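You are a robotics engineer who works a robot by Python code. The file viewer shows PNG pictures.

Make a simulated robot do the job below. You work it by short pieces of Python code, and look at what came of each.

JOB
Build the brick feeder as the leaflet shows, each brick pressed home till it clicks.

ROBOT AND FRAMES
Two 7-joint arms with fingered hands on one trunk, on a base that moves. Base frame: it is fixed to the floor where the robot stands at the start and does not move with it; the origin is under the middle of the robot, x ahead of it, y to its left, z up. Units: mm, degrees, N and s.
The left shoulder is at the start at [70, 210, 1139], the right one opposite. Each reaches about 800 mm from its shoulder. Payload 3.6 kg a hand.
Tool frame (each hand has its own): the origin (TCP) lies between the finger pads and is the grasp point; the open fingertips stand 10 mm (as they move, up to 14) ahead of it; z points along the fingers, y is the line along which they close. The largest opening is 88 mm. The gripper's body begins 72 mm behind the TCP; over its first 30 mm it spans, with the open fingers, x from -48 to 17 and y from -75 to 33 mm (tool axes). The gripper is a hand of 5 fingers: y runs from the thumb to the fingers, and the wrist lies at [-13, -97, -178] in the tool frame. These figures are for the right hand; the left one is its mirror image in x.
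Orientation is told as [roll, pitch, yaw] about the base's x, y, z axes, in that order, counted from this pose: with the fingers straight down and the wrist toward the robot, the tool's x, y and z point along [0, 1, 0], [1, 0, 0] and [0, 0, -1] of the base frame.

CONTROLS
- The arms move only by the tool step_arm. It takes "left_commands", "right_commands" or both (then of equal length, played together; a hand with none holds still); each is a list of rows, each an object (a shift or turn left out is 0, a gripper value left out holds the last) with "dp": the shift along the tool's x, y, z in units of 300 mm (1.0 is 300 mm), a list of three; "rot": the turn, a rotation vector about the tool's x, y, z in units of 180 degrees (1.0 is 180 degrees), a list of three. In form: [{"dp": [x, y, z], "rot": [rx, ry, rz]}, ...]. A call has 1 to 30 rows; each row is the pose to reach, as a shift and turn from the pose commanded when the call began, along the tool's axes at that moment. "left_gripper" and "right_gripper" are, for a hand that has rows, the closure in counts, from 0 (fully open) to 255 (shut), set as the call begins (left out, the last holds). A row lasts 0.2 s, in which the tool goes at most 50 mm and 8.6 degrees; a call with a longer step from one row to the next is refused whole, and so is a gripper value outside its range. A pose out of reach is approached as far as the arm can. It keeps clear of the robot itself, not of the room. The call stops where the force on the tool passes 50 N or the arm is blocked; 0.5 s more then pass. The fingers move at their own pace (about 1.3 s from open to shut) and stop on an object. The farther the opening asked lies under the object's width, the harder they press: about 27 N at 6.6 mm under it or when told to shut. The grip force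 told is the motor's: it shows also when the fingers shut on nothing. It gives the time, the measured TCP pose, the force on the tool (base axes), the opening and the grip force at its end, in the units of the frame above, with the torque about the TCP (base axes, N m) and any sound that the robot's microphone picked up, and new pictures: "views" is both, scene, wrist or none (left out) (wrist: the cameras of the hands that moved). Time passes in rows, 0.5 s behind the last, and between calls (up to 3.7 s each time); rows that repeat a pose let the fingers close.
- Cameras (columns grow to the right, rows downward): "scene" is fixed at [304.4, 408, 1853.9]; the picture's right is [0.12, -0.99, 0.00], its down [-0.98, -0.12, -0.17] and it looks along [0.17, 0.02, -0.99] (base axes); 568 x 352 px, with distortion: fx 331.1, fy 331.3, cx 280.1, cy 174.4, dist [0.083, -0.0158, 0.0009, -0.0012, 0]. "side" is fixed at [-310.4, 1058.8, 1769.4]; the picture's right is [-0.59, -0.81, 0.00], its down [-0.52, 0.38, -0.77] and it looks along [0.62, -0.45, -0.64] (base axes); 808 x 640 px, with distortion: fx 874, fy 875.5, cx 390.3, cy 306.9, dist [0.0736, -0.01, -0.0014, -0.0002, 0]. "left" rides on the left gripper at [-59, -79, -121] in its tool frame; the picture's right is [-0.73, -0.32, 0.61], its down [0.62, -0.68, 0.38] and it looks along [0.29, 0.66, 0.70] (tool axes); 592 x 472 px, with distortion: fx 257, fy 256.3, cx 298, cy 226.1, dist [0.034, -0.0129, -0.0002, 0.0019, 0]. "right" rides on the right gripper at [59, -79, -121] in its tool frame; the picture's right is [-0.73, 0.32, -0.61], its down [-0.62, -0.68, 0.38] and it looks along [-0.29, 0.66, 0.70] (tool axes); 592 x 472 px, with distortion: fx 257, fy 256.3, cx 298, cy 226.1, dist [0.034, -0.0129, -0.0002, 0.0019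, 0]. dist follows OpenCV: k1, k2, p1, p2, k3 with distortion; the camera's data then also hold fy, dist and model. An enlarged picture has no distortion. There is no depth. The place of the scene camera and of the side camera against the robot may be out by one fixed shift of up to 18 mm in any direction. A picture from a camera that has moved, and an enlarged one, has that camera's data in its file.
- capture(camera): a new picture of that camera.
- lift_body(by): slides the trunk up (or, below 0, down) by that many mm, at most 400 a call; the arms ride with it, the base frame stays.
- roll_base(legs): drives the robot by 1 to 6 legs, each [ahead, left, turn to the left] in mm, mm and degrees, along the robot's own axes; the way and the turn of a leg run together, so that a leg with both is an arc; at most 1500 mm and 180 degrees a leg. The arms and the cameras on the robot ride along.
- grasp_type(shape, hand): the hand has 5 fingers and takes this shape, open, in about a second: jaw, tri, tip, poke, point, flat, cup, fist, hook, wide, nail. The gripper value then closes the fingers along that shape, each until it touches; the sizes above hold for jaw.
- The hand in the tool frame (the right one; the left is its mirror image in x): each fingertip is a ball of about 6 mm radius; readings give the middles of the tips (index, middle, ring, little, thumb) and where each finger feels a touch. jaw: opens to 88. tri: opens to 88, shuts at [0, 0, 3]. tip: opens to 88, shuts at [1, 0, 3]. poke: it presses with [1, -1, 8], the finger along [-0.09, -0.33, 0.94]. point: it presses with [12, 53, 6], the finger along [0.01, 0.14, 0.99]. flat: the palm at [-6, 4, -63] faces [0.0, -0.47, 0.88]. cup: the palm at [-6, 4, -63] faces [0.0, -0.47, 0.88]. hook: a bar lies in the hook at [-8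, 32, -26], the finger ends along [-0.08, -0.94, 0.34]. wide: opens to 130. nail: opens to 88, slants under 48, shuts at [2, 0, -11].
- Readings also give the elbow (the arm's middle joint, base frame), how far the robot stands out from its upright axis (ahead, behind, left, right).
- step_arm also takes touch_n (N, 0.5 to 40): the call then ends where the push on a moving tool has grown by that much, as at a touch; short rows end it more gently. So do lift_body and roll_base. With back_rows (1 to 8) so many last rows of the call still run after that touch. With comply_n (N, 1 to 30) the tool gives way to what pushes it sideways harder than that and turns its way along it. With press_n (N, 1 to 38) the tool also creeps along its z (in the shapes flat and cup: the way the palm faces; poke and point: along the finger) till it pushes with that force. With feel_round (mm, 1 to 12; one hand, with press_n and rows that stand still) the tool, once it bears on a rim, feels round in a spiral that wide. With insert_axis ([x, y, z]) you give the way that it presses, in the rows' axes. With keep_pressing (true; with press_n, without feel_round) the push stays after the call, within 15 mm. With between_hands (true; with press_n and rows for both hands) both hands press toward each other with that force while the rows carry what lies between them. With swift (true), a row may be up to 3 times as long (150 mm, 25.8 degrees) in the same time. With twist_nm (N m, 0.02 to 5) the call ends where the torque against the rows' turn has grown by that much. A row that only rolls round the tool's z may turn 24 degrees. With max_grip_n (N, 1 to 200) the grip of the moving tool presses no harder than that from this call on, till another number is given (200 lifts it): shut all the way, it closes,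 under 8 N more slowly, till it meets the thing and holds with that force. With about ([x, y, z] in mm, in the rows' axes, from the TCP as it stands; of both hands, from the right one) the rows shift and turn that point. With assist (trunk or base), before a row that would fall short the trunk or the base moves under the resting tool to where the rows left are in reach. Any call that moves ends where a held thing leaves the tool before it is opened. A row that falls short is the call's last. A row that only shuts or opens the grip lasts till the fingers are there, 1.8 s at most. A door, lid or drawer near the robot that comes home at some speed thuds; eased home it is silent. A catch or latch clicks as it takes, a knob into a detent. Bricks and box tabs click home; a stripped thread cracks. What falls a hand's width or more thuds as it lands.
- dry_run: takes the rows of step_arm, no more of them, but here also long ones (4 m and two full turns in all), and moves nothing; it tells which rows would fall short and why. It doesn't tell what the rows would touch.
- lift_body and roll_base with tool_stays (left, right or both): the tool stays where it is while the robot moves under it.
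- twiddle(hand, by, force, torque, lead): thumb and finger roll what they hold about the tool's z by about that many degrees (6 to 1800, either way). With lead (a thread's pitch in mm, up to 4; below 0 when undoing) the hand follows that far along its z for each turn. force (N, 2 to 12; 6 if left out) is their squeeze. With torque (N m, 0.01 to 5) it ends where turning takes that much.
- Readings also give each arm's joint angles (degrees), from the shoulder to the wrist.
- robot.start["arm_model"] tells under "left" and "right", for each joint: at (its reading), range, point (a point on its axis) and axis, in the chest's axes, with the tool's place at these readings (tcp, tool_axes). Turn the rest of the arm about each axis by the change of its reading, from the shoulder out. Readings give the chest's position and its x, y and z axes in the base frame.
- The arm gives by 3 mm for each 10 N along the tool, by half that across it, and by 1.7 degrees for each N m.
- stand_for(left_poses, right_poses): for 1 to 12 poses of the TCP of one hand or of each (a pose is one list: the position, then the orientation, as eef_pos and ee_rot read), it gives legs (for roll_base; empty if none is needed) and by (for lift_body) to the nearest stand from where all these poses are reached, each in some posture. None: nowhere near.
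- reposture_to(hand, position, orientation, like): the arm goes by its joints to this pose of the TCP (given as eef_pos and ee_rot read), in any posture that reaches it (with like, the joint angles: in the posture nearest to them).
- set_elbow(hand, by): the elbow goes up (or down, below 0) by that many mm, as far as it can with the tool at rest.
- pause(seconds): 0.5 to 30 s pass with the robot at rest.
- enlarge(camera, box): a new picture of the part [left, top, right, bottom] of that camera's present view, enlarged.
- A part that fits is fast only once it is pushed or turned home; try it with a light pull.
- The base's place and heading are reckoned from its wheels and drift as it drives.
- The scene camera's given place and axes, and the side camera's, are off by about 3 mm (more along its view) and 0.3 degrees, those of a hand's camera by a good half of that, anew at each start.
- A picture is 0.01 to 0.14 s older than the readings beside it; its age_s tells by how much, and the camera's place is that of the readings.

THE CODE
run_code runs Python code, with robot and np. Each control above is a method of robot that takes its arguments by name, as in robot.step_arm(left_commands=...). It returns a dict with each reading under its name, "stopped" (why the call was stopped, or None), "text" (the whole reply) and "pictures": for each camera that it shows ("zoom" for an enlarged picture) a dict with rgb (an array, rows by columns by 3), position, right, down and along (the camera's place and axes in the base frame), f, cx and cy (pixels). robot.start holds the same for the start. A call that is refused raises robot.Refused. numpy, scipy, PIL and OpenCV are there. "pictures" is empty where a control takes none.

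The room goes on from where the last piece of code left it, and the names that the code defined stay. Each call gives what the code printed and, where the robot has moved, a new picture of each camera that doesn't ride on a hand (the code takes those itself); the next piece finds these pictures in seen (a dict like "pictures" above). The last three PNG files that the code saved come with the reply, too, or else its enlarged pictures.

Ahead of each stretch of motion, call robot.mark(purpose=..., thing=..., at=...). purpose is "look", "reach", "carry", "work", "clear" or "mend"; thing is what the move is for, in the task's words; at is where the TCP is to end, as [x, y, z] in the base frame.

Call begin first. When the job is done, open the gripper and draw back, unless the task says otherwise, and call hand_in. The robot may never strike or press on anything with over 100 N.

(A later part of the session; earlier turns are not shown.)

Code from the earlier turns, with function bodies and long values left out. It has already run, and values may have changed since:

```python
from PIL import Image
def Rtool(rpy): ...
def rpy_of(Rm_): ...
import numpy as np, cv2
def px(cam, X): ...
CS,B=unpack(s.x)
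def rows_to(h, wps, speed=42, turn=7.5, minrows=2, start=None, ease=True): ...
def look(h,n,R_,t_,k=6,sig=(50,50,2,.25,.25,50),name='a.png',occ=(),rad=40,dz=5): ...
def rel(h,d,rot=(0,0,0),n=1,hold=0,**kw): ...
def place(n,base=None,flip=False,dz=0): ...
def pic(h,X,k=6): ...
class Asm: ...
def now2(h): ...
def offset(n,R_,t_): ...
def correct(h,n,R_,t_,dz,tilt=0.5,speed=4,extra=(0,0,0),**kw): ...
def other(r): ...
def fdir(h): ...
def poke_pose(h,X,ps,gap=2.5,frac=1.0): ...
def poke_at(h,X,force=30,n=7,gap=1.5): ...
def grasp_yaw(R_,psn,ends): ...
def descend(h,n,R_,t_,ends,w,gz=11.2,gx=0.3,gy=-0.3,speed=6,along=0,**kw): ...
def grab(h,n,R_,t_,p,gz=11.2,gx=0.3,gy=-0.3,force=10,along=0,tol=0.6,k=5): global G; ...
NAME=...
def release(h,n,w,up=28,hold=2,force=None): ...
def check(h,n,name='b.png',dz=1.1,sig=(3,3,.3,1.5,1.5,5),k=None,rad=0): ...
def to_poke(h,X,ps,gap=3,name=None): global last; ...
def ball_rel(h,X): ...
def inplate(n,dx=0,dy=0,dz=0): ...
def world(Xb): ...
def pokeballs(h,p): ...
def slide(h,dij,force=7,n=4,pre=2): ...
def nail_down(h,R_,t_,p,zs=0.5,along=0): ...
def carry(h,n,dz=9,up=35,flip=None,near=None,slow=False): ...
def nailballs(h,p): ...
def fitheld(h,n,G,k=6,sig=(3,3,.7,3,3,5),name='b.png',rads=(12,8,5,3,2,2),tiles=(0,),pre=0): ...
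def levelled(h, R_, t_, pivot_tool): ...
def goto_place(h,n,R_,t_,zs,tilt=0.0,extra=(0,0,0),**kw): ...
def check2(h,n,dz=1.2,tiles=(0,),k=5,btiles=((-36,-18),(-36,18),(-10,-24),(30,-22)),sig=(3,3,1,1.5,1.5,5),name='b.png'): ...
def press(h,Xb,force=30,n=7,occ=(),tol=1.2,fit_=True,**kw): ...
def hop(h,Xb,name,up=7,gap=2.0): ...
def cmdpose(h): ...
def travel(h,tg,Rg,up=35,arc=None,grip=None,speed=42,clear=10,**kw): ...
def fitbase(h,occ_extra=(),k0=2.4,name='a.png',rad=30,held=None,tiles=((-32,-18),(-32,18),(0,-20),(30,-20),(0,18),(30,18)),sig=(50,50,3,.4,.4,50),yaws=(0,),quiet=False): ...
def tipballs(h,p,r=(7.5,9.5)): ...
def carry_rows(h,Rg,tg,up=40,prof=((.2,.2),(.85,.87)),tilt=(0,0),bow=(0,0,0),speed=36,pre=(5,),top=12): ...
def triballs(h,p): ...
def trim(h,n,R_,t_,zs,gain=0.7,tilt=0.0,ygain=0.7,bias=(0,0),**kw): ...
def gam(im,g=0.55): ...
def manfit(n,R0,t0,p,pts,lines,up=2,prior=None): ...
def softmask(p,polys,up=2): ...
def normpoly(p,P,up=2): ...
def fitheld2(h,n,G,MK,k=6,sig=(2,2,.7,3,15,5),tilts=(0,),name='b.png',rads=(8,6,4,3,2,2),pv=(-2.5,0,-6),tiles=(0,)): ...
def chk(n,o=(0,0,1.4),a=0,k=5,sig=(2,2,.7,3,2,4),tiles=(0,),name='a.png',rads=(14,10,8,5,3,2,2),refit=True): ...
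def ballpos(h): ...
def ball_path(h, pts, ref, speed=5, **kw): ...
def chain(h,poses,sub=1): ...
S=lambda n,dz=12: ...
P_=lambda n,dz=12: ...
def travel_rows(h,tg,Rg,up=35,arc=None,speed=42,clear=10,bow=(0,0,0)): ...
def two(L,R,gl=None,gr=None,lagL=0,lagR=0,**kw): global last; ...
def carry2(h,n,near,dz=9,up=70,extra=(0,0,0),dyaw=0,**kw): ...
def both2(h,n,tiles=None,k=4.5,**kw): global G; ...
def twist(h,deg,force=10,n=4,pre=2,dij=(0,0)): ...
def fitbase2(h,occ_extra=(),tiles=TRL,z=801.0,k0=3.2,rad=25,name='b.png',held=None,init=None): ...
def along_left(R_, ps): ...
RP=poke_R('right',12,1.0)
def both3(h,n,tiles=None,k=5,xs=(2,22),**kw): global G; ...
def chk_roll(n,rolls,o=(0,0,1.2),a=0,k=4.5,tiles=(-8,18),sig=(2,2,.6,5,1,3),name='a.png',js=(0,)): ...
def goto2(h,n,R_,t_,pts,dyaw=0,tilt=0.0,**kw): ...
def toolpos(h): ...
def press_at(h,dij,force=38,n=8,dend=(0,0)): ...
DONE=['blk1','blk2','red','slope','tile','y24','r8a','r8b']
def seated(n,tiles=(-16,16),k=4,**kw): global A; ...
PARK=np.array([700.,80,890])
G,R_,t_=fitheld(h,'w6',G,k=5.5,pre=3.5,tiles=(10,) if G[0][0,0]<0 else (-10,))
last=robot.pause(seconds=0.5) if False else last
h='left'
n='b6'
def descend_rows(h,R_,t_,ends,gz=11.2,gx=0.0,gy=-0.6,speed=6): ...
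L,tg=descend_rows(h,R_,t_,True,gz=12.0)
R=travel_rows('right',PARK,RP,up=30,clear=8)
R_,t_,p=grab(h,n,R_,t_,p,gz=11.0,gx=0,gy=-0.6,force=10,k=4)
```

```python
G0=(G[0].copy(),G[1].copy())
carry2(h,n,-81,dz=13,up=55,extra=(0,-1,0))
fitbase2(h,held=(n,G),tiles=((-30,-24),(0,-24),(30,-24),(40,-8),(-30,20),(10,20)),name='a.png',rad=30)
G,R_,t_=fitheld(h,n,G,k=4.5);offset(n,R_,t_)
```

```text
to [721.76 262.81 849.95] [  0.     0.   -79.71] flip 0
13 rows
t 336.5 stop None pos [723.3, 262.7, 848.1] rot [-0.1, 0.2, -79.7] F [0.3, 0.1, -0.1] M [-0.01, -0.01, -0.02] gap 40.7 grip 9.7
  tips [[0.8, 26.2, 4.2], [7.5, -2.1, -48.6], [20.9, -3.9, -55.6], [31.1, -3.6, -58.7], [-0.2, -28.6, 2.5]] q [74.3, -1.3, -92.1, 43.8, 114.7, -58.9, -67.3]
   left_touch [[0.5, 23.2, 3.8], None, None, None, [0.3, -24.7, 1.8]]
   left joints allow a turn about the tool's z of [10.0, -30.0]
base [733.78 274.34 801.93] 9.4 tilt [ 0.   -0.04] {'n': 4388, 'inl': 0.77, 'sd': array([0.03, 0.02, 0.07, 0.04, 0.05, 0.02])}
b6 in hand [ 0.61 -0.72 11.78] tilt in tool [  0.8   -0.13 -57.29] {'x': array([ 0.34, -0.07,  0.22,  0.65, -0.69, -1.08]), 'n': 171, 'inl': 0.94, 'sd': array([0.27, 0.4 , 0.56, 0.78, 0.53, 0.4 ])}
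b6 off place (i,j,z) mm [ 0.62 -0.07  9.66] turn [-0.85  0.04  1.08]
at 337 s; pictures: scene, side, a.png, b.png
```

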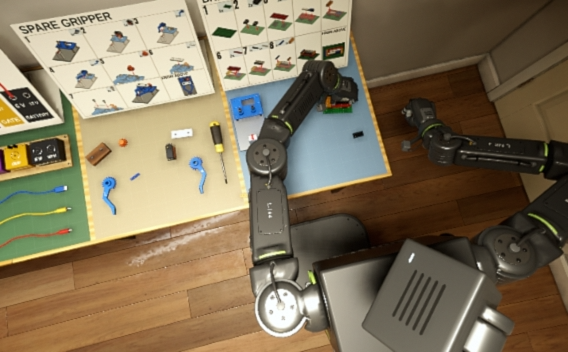

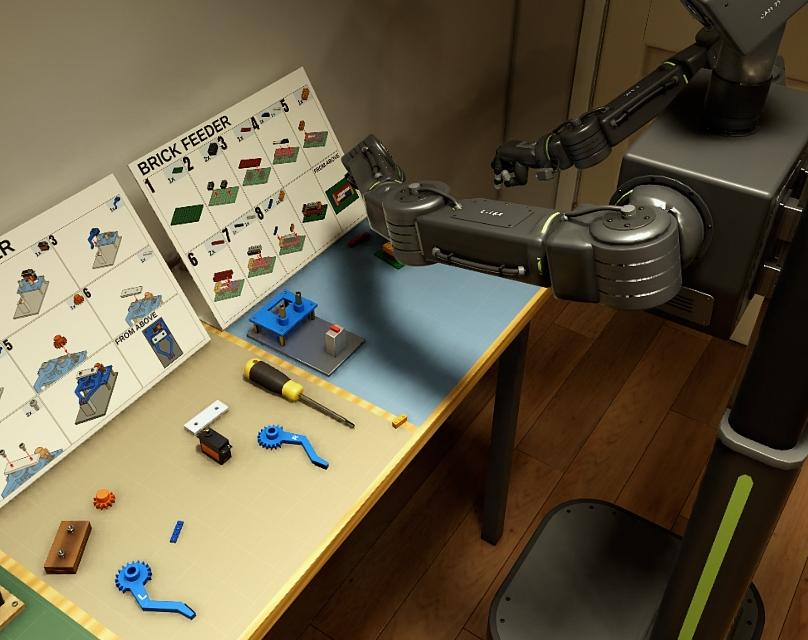

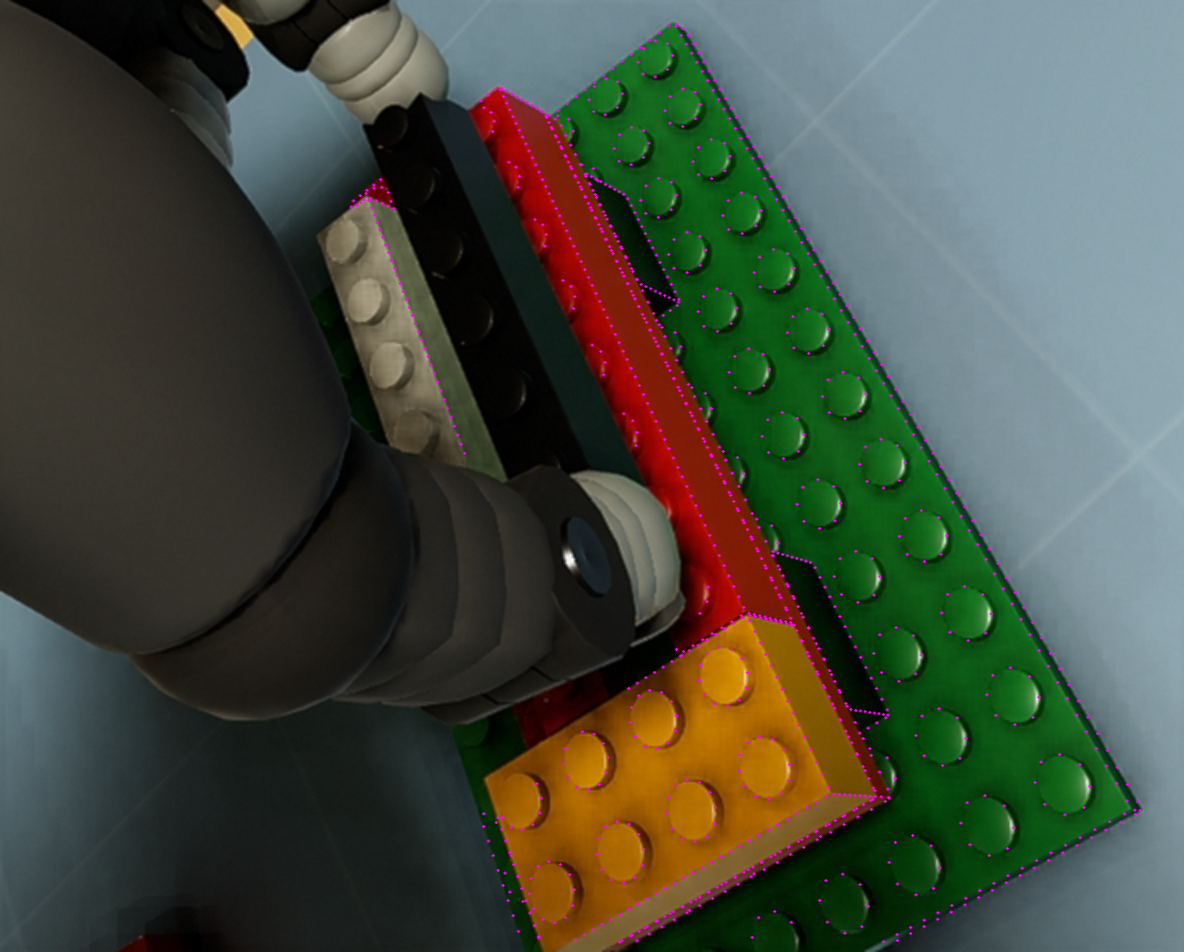

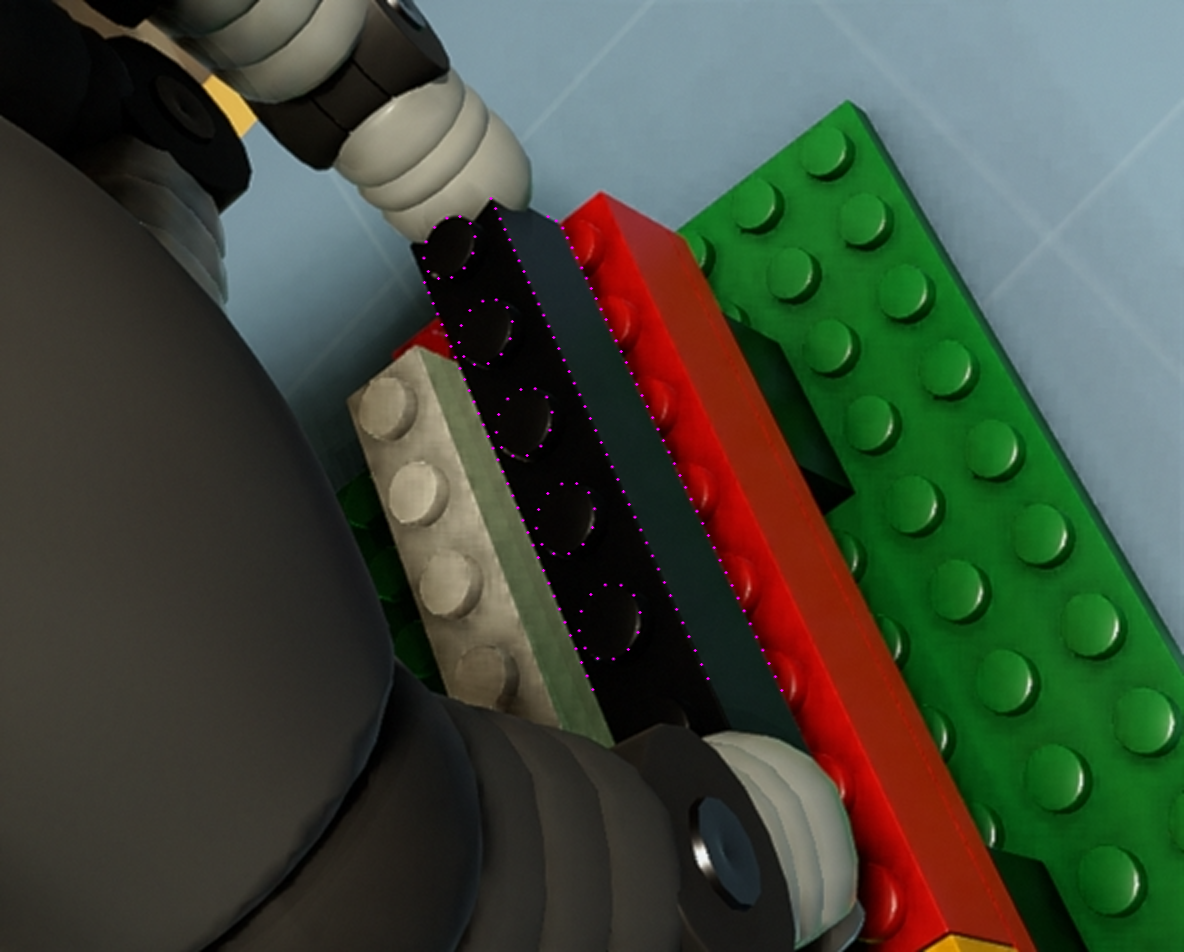

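```python
TB=((-30,-24),(0,-24),(30,-24),(40,-8),(-30,20),(10,20))
correct(h,n,R_,t_,dz=3.4,tilt=.6)
fitbase2(h,held=(n,G),tiles=TB,name=None,rad=15,z=B['base'][1][2])
G,R_,t_=fitheld(h,n,G,k=4.5);offset(n,R_,t_)
```

```text
b6 off place (i,j,z) mm [ 0.62 -0.07  9.66] turn [-0.85  0.04  1.08]
t 337.7 stop None pos [721.0, 260.6, 839.1] rot [0.2, 0.2, -80.6] F [-1.0, -0.1, 0.1] M [0.0, 0.04, -0.03] gap 40.7 grip 10.3
  tips [[0.8, 26.2, 4.2], [7.5, -2.1, -48.6], [20.9, -3.9, -55.6], [31.1, -3.6, -58.7], [-0.2, -28.6, 2.5]] q [73.5, -1.9, -91.8, 42.4, 114.5, -59.2, -69.3]
   left_touch [[0.4, 23.2, 3.7], None, None, None, [0.2, -25.1, 1.9]]
   left joints allow a turn about the tool's z of [10.0, -30.0]
base [734.2  273.64 801.65] 9.5 tilt [0.14 0.03] {'n': 4303, 'inl': 0.76, 'sd': array([0.03, 0.03, 0.06, 0.04, 0.06, 0.02])}
b6 in hand [ 1.04 -0.68 11.91] tilt in tool [  0.68  -0.17 -57.3 ] {'x': array([ 0.41,  0.04,  0.13, -0.05,  0.12,  0.92]), 'n': 173, 'inl': 0.96, 'sd': array([0.27, 0.39, 0.55, 0.69, 0.52, 0.35])}
b6 off place (i,j,z) mm [ 0.86 -0.13  2.75] turn [-0.36  0.02 -0.86]
at 338 s; pictures: scene, side, b.png
```

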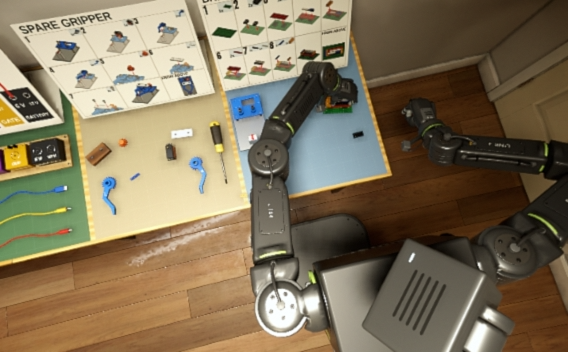

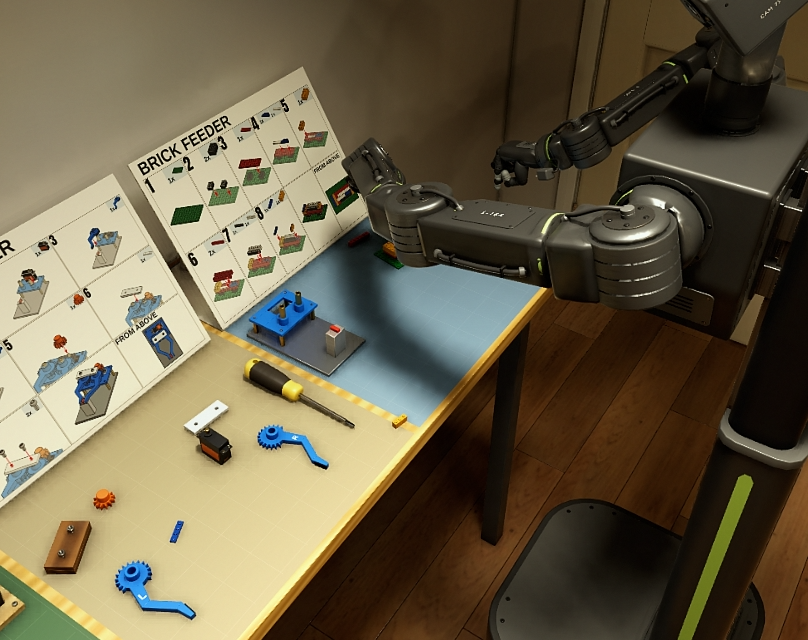

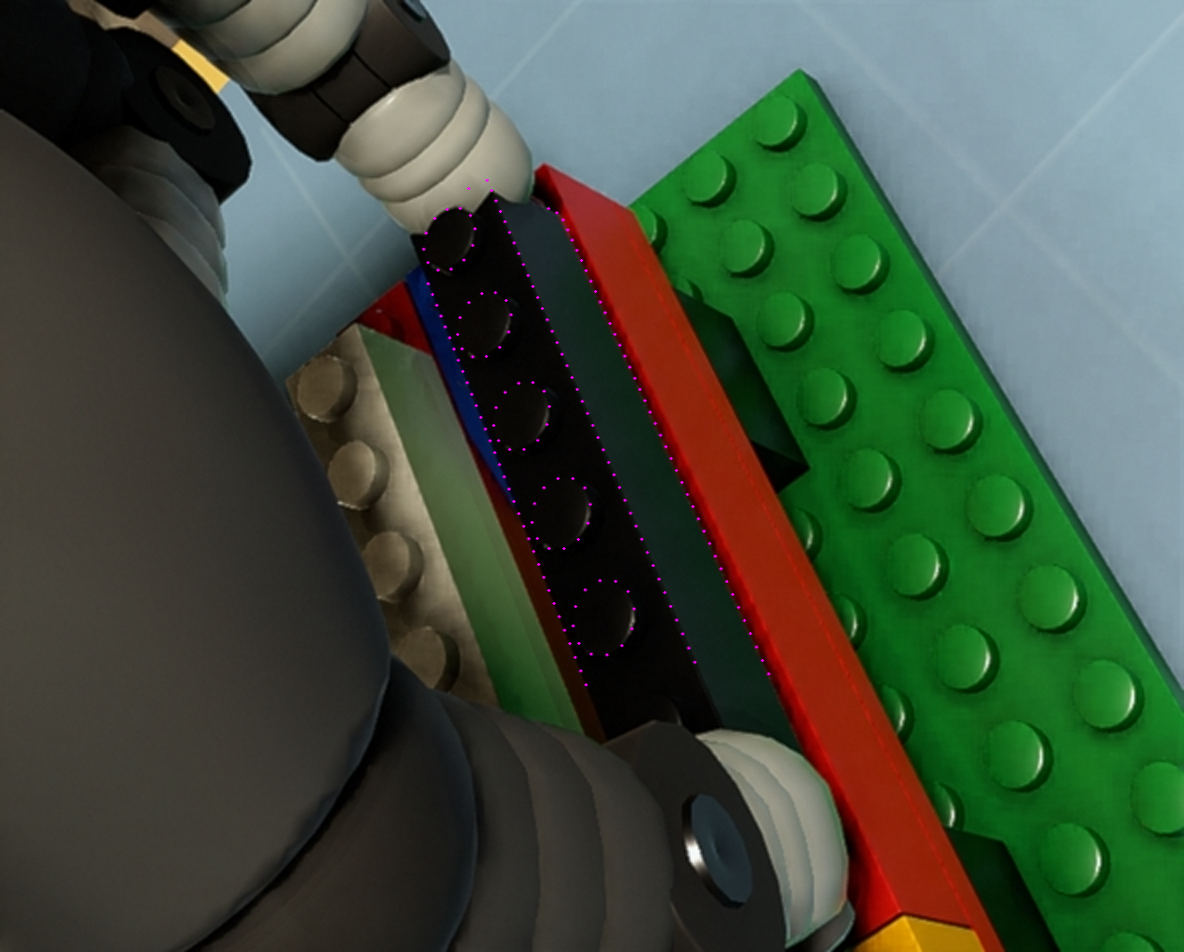

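```python
trim(h,n,R_,t_,[2.4,1.2],gain=.95,ygain=.7)
fitbase2(h,held=(n,G),tiles=TB,name=None,rad=15,z=B['base'][1][2])
G,R_,t_=fitheld(h,n,G,k=4.5);offset(n,R_,t_)
```

```text
b6 off place (i,j,z) mm [ 0.86 -0.13  2.75] turn [-0.36  0.02 -0.86]
t 338.5 stop None pos [720.6, 263.3, 840.4] rot [0.1, 0.3, -80.2] F [-0.2, 0.3, 0.5] M [0.02, 0.02, -0.02] gap 40.7 grip 10.2
  tips [[0.8, 26.2, 4.2], [7.5, -2.1, -48.6], [20.9, -3.9, -55.6], [31.1, -3.6, -58.7], [-0.2, -28.6, 2.5]] q [73.4, -1.6, -91.8, 42.7, 114.3, -58.9, -68.8]
   left_touch [[0.0, 22.9, 4.5], None, None, None, [-0.6, -25.7, 2.2]]
   left joints allow a turn about the tool's z of [10.0, -30.0]
base [733.47 273.27 801.19] 9.54 tilt [ 0.15 -0.01] {'n': 4186, 'inl': 0.77, 'sd': array([0.03, 0.03, 0.07, 0.05, 0.06, 0.03])}
b6 in hand [ 1.1  -0.58 12.02] tilt in tool [  0.64  -0.33 -57.3 ] {'x': array([ 0.06,  0.09,  0.11, -0.16,  0.04,  0.1 ]), 'n': 170, 'inl': 0.95, 'sd': array([0.27, 0.39, 0.55, 0.73, 0.53, 0.37])}
b6 off place (i,j,z) mm [-1.06  0.17  1.46] turn [-0.36 -0.12 -0.46]
at 338 s; pictures: scene, side, b.png
```

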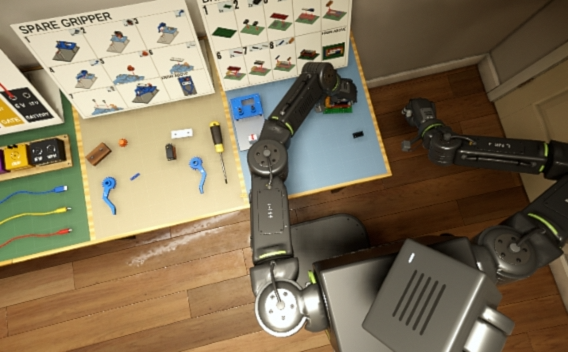

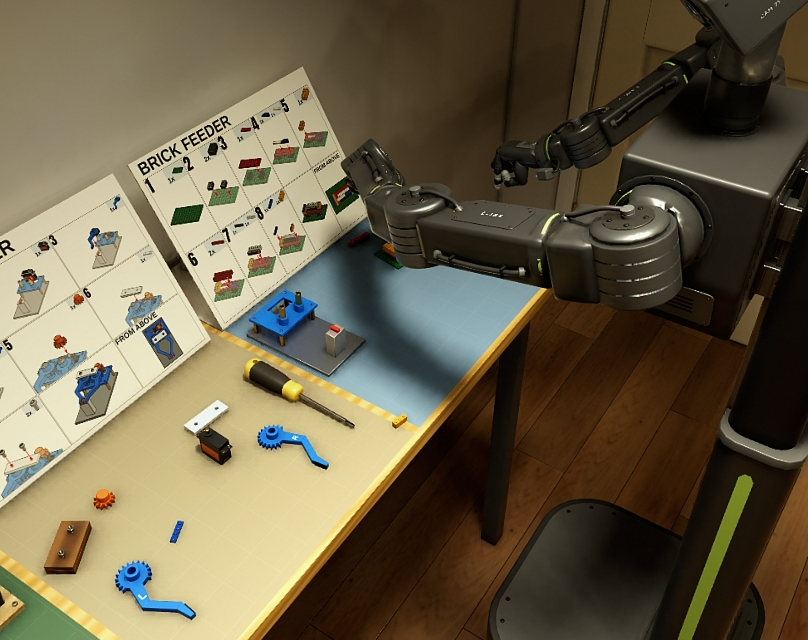

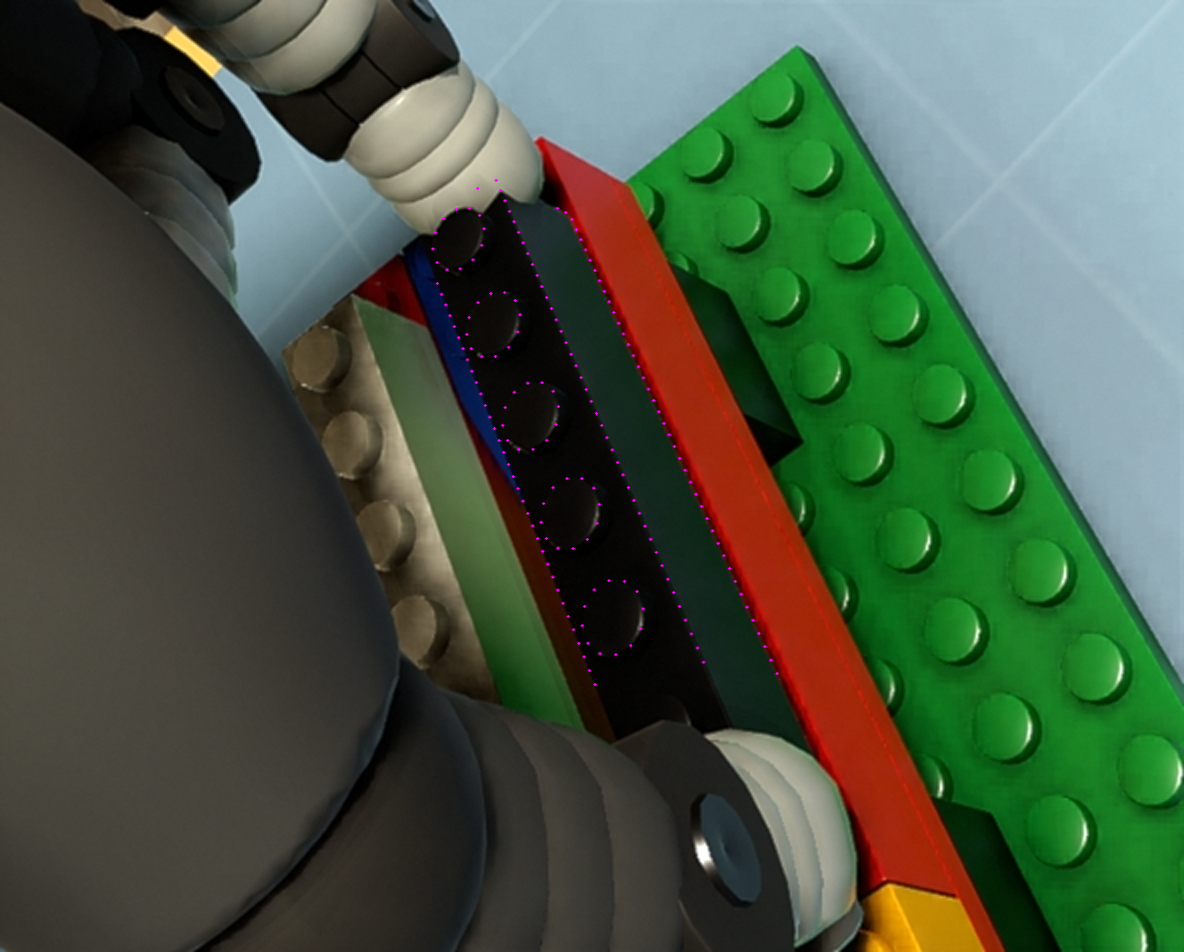

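```python
trim(h,n,R_,t_,[1.5],gain=.7,ygain=.7)
fitbase2(h,held=(n,G),tiles=TB,name=None,rad=15,z=B['base'][1][2])
G,R_,t_=fitheld(h,n,G,k=4.5);offset(n,R_,t_)
```

```text
b6 off place (i,j,z) mm [-1.06  0.17  1.46] turn [-0.36 -0.12 -0.46]
t 338.7 stop None pos [720.6, 263.3, 840.3] rot [0.1, 0.3, -80.2] F [0.4, 0.6, -0.6] M [-0.02, -0.01, -0.02] gap 40.7 grip 10.5
  tips [[0.8, 26.2, 4.2], [7.5, -2.1, -48.6], [20.9, -3.9, -55.6], [31.1, -3.6, -58.7], [-0.2, -28.6, 2.5]] q [73.4, -1.6, -91.8, 42.7, 114.3, -58.9, -68.8]
   left_touch [[0.6, 22.8, 3.8], None, None, None, [0.5, -24.9, 2.8]]
   left joints allow a turn about the tool's z of [10.0, -30.0]
base [733.48 273.31 801.18] 9.53 tilt [ 0.16 -0.01] {'n': 4166, 'inl': 0.76, 'sd': array([0.03, 0.03, 0.07, 0.05, 0.06, 0.03])}
b6 in hand [ 1.13 -0.53 12.07] tilt in tool [  0.63  -0.38 -57.3 ] {'x': array([ 0.03,  0.04,  0.05, -0.05,  0.01,  0.03]), 'n': 169, 'inl': 0.96, 'sd': array([0.27, 0.39, 0.55, 0.73, 0.53, 0.37])}
b6 off place (i,j,z) mm [-1.    0.15  1.29] turn [-0.36 -0.16 -0.48]
at 339 s; pictures: scene, side, b.png
```

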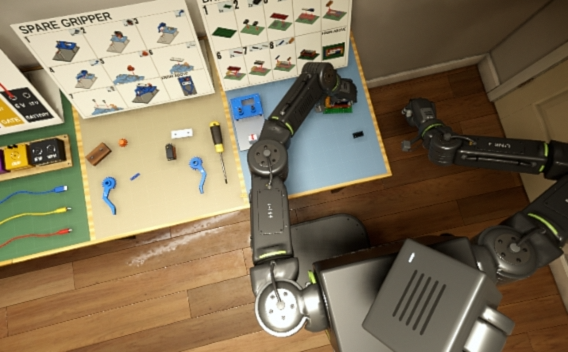

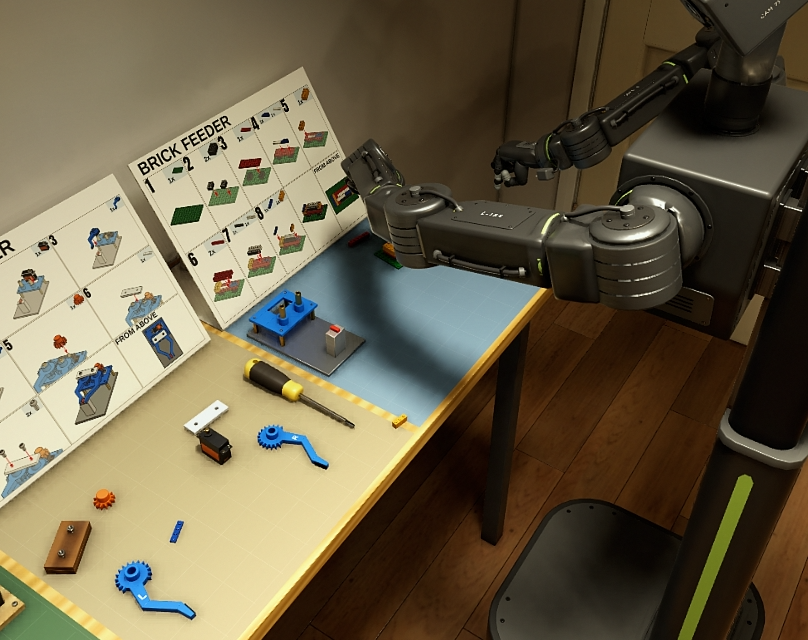

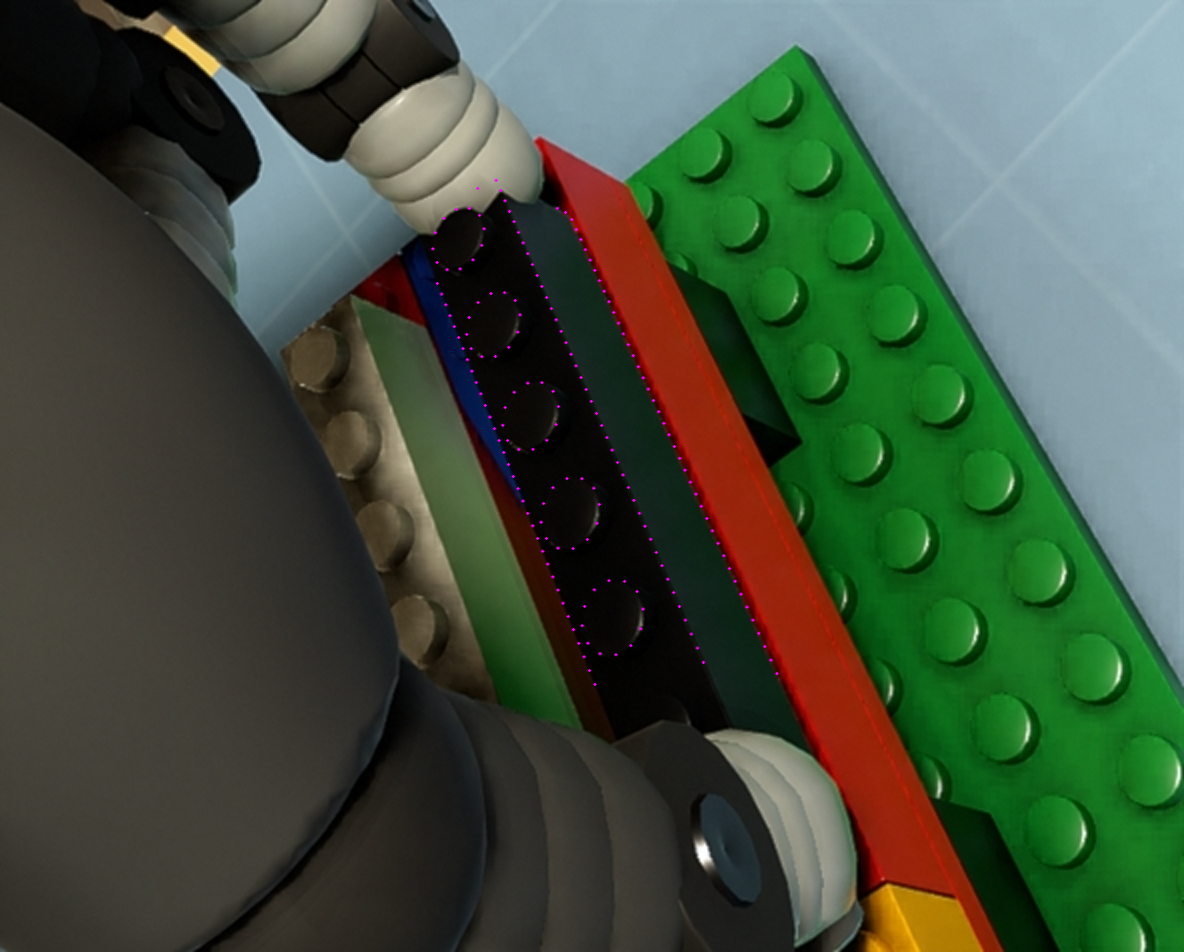

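```python
Rn,tn=now2(h);Rb=B['base'][0]
rel(h,Rn.T@Rb@np.array([1.1,0,0.]),n=1,hold=1)
fitbase2(h,held=(n,G),tiles=TB,name=None,rad=15,z=B['base'][1][2])
G,R_,t_=fitheld(h,n,G,k=4.5);offset(n,R_,t_)
```

```text
t 339.4 stop None pos [722.9, 263.1, 839.7] rot [0.1, 0.3, -80.2] F [0.2, 0.4, 0.4] M [-0.01, 0.03, -0.04] gap 40.7 grip 10.3
  tips [[0.8, 26.2, 4.2], [7.5, -2.1, -48.6], [20.9, -3.9, -55.6], [31.1, -3.6, -58.7], [-0.2, -28.6, 2.5]] q [73.3, -1.9, -91.7, 42.3, 114.3, -59.0, -68.9]
   left_touch [[0.6, 23.0, 4.4], None, None, None, [0.4, -24.3, 1.8]]
   left joints allow a turn about the tool's z of [10.0, -30.0]
base [733.64 273.41 800.34] 9.52 tilt [ 0.15 -0.07] {'n': 4216, 'inl': 0.77, 'sd': array([0.03, 0.03, 0.06, 0.05, 0.06, 0.02])}
b6 in hand [ 1.15 -0.49 12.13] tilt in tool [  0.65  -0.38 -57.3 ] {'x': array([ 0.03,  0.04,  0.06, -0.  , -0.03,  0.02]), 'n': 169, 'inl': 0.96, 'sd': array([0.27, 0.39, 0.55, 0.72, 0.53, 0.37])}
b6 off place (i,j,z) mm [0.06 0.36 1.24] turn [-0.38 -0.17 -0.51]
at 339 s; pictures: scene, side, b.png
```

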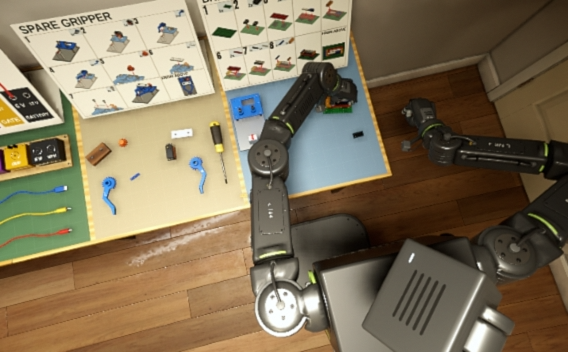

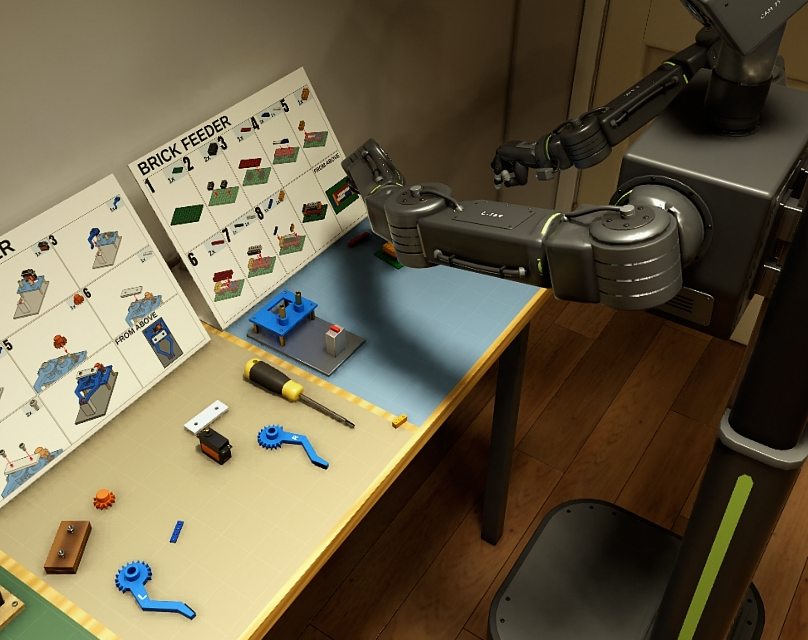

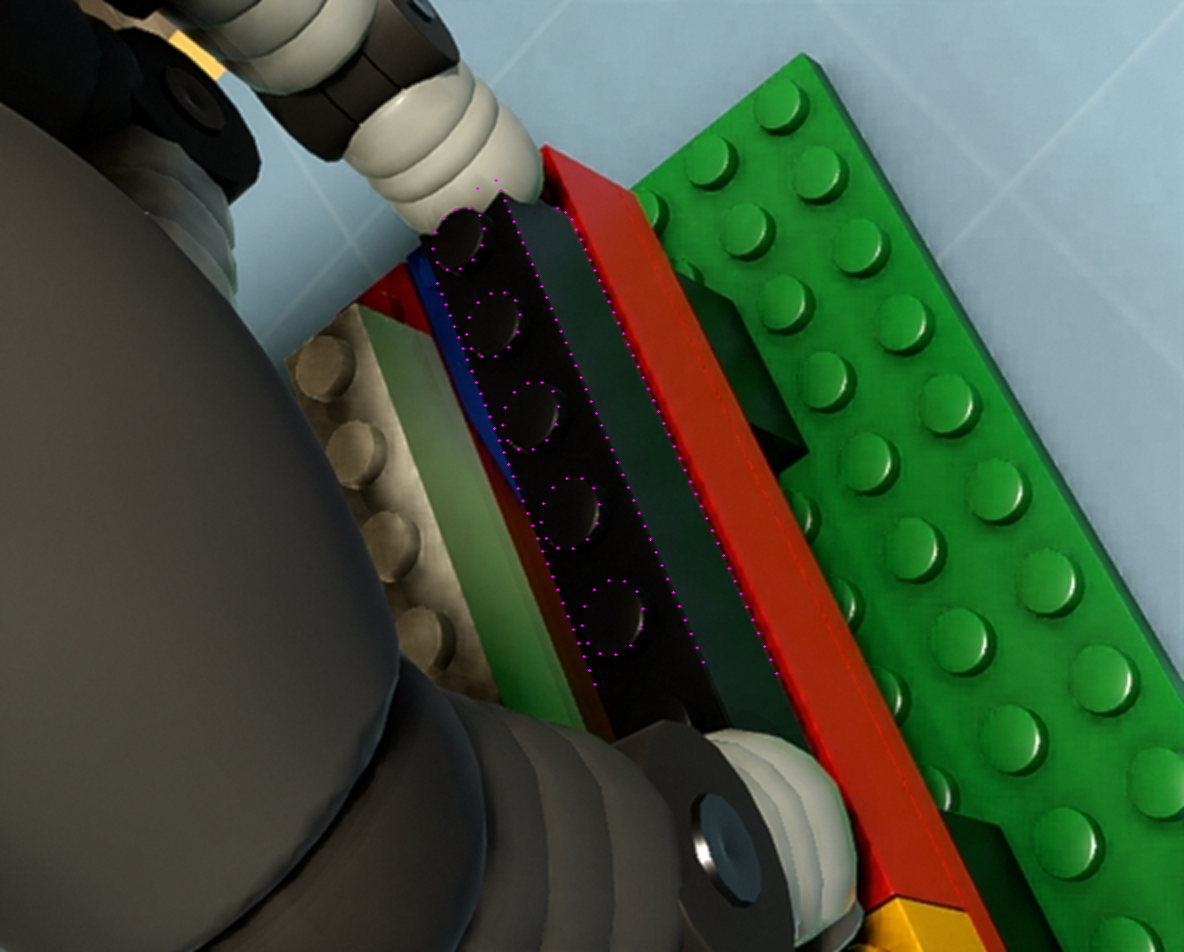

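```python
r=rel(h,[0,0,0],n=3,press_n=4);other(r)
fitbase2(h,held=(n,G),tiles=TB,name=None,rad=15,z=B['base'][1][2])
G,R_,t_=fitheld(h,n,G,k=4.5);offset(n,R_,t_)
R2,t2=chk(n,(0,0,1.3),k=4.5,sig=(2,2,.1,3,1,3),refit=False,rads=(8,6,4,3,2,2))
```

```text
t 340.6 stop None pos [722.6, 262.5, 837.2] rot [0.1, 0.2, -80.2] F [-1.1, 1.7, 4.2] M [-0.04, 0.0, 0.03] gap 40.7 grip 10.3
  tips [[-0.2, 25.1, 4.0], [7.5, -2.1, -48.6], [20.9, -3.9, -55.6], [31.1, -3.6, -58.7], [-0.2, -28.6, 2.5]] q [73.0, -2.2, -91.6, 41.5, 114.3, -59.0, -69.4]
   left_mean force [0.16, -0.45, 1.86]
   left_touch [[-0.1, 22.3, 4.2], None, None, None, [0.8, -27.1, 2.3]]
   right_mean force [-0.12, -0.16, -0.26]
   left joints allow a turn about the tool's z of [10.0, -30.0]
[]
base [734.59 274.16 801.38] 9.51 tilt [-0.04 -0.05] {'n': 4006, 'inl': 0.78, 'sd': array([0.03, 0.03, 0.07, 0.05, 0.07, 0.03])}
b6 in hand [ 1.65 -0.05 11.93] tilt in tool [ -0.58  -1.51 -57.28] {'x': array([ 0.35,  0.31, -0.19, -1.13,  1.24,  0.18]), 'n': 166, 'inl': 0.93, 'sd': array([0.27, 0.41, 0.56, 0.9 , 0.56, 0.46])}
b6 off place (i,j,z) mm [ 0.74  0.87 -0.97] turn [ 0.75 -1.34 -0.66]
{'x': array([-0.95, -0.17, -0.02,  1.09,  0.14,  0.05]), 'n': 170, 'inl': 0.91, 'sd': array([0.16, 0.11, 0.1 , 0.58, 0.59, 0.34])}
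b6 off place (i,j,z) mm [-0.95 -0.17  1.28] turn [1.09 0.14 0.05]
at 341 s; pictures: scene, side, b.png, a.png
```

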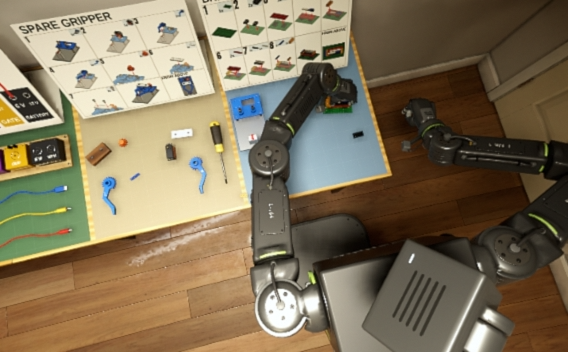

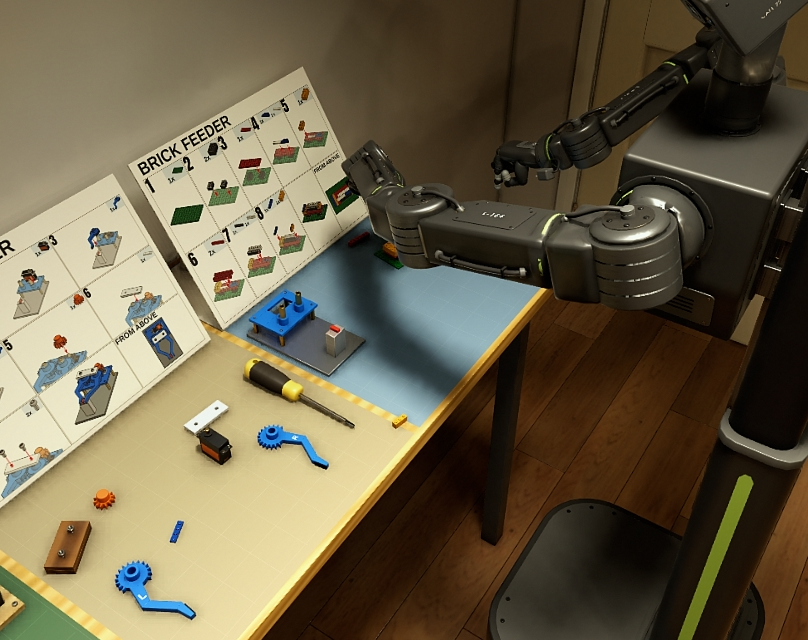

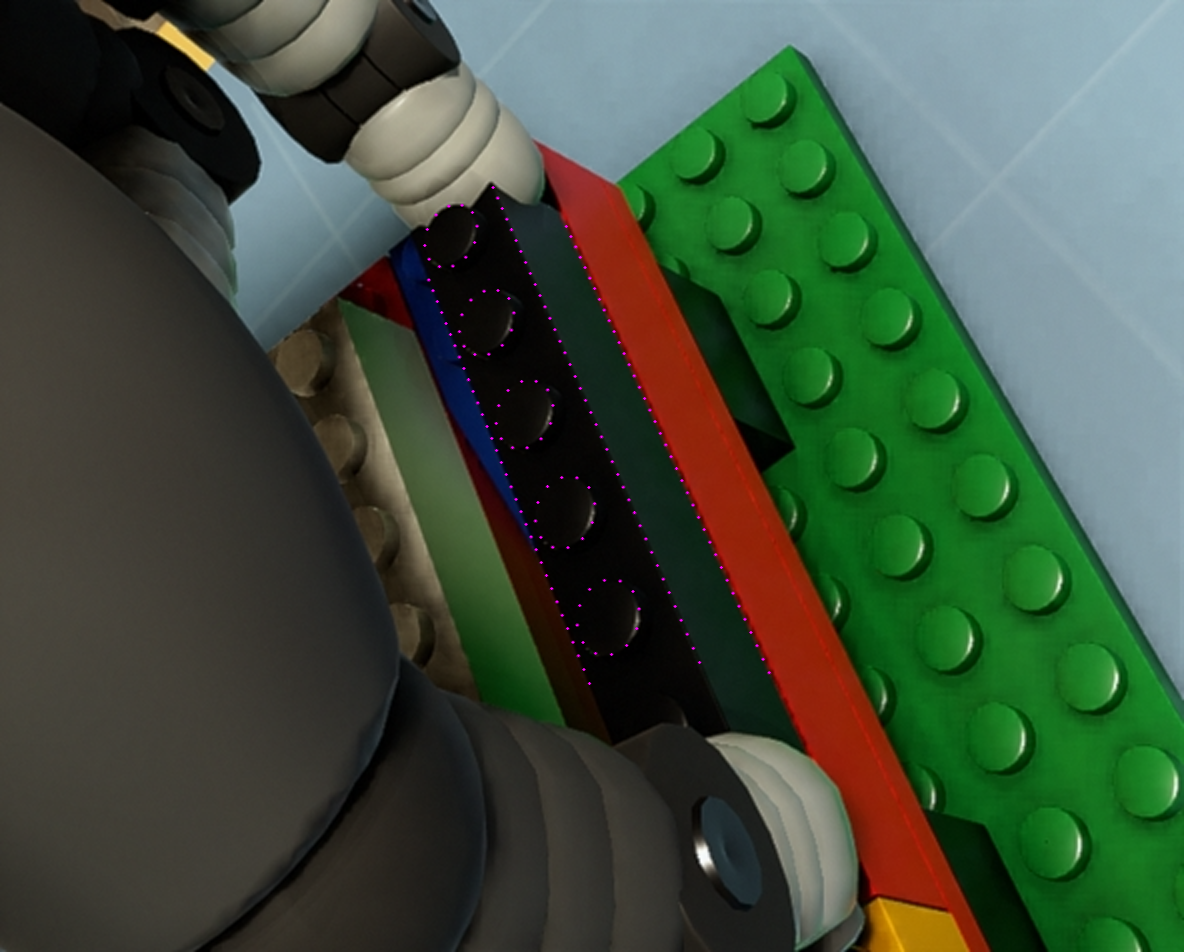

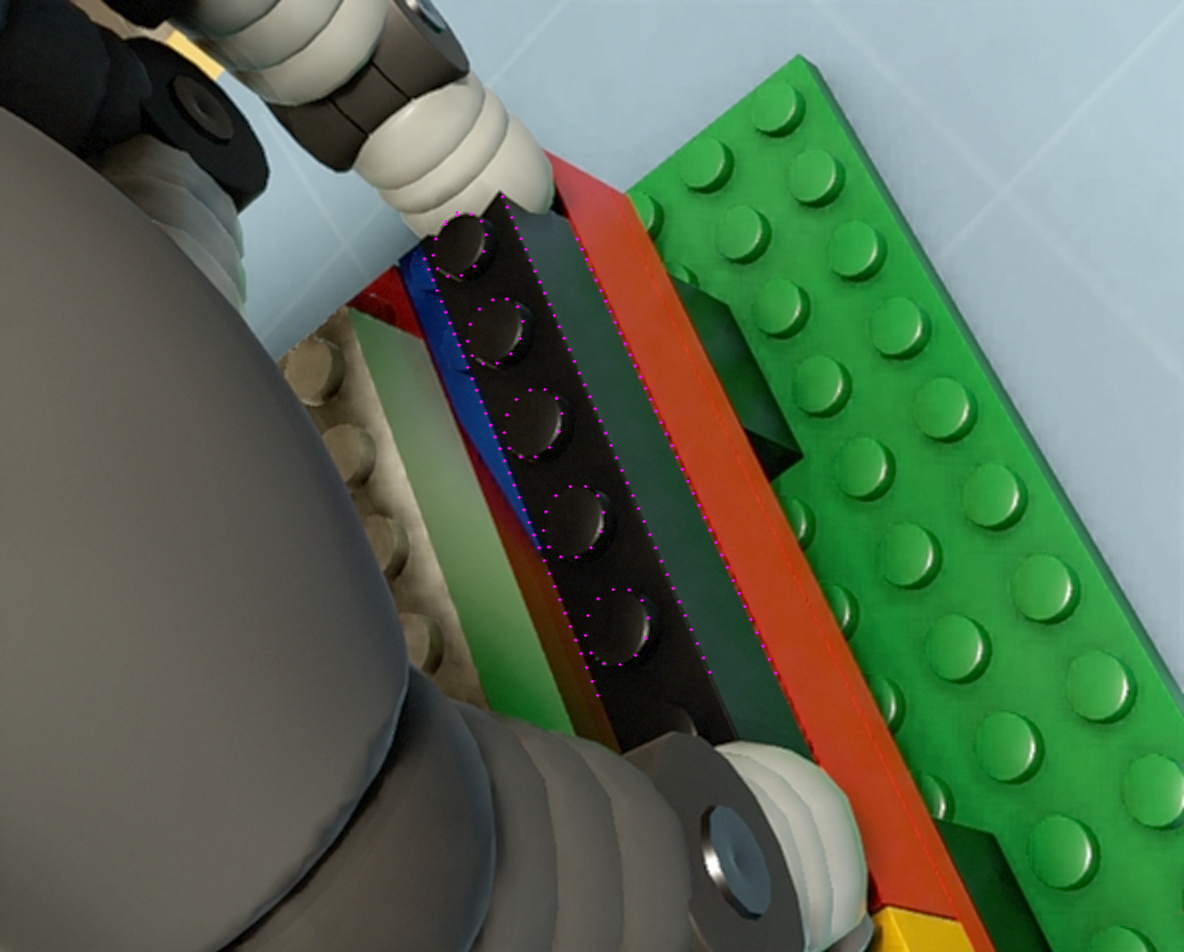

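```python
X=place(n)[1]+[0,0,4]
print(px('right',X),px('scene',X))
c=robot.capture(camera='right')['pictures']['right'];Image.fromarray(c['rgb']).save('a.png')
try:
    p=pic('right',X,6);Image.fromarray(gam(cv2.resize(p['rgb'],None,fx=2,fy=2),.6)).save('b.png')
except Exception as e: print(e)
```

```text
[ 65.35 138.9 ] [340.15 106.83]
at 341 s; pictures: a.png, b.png
```

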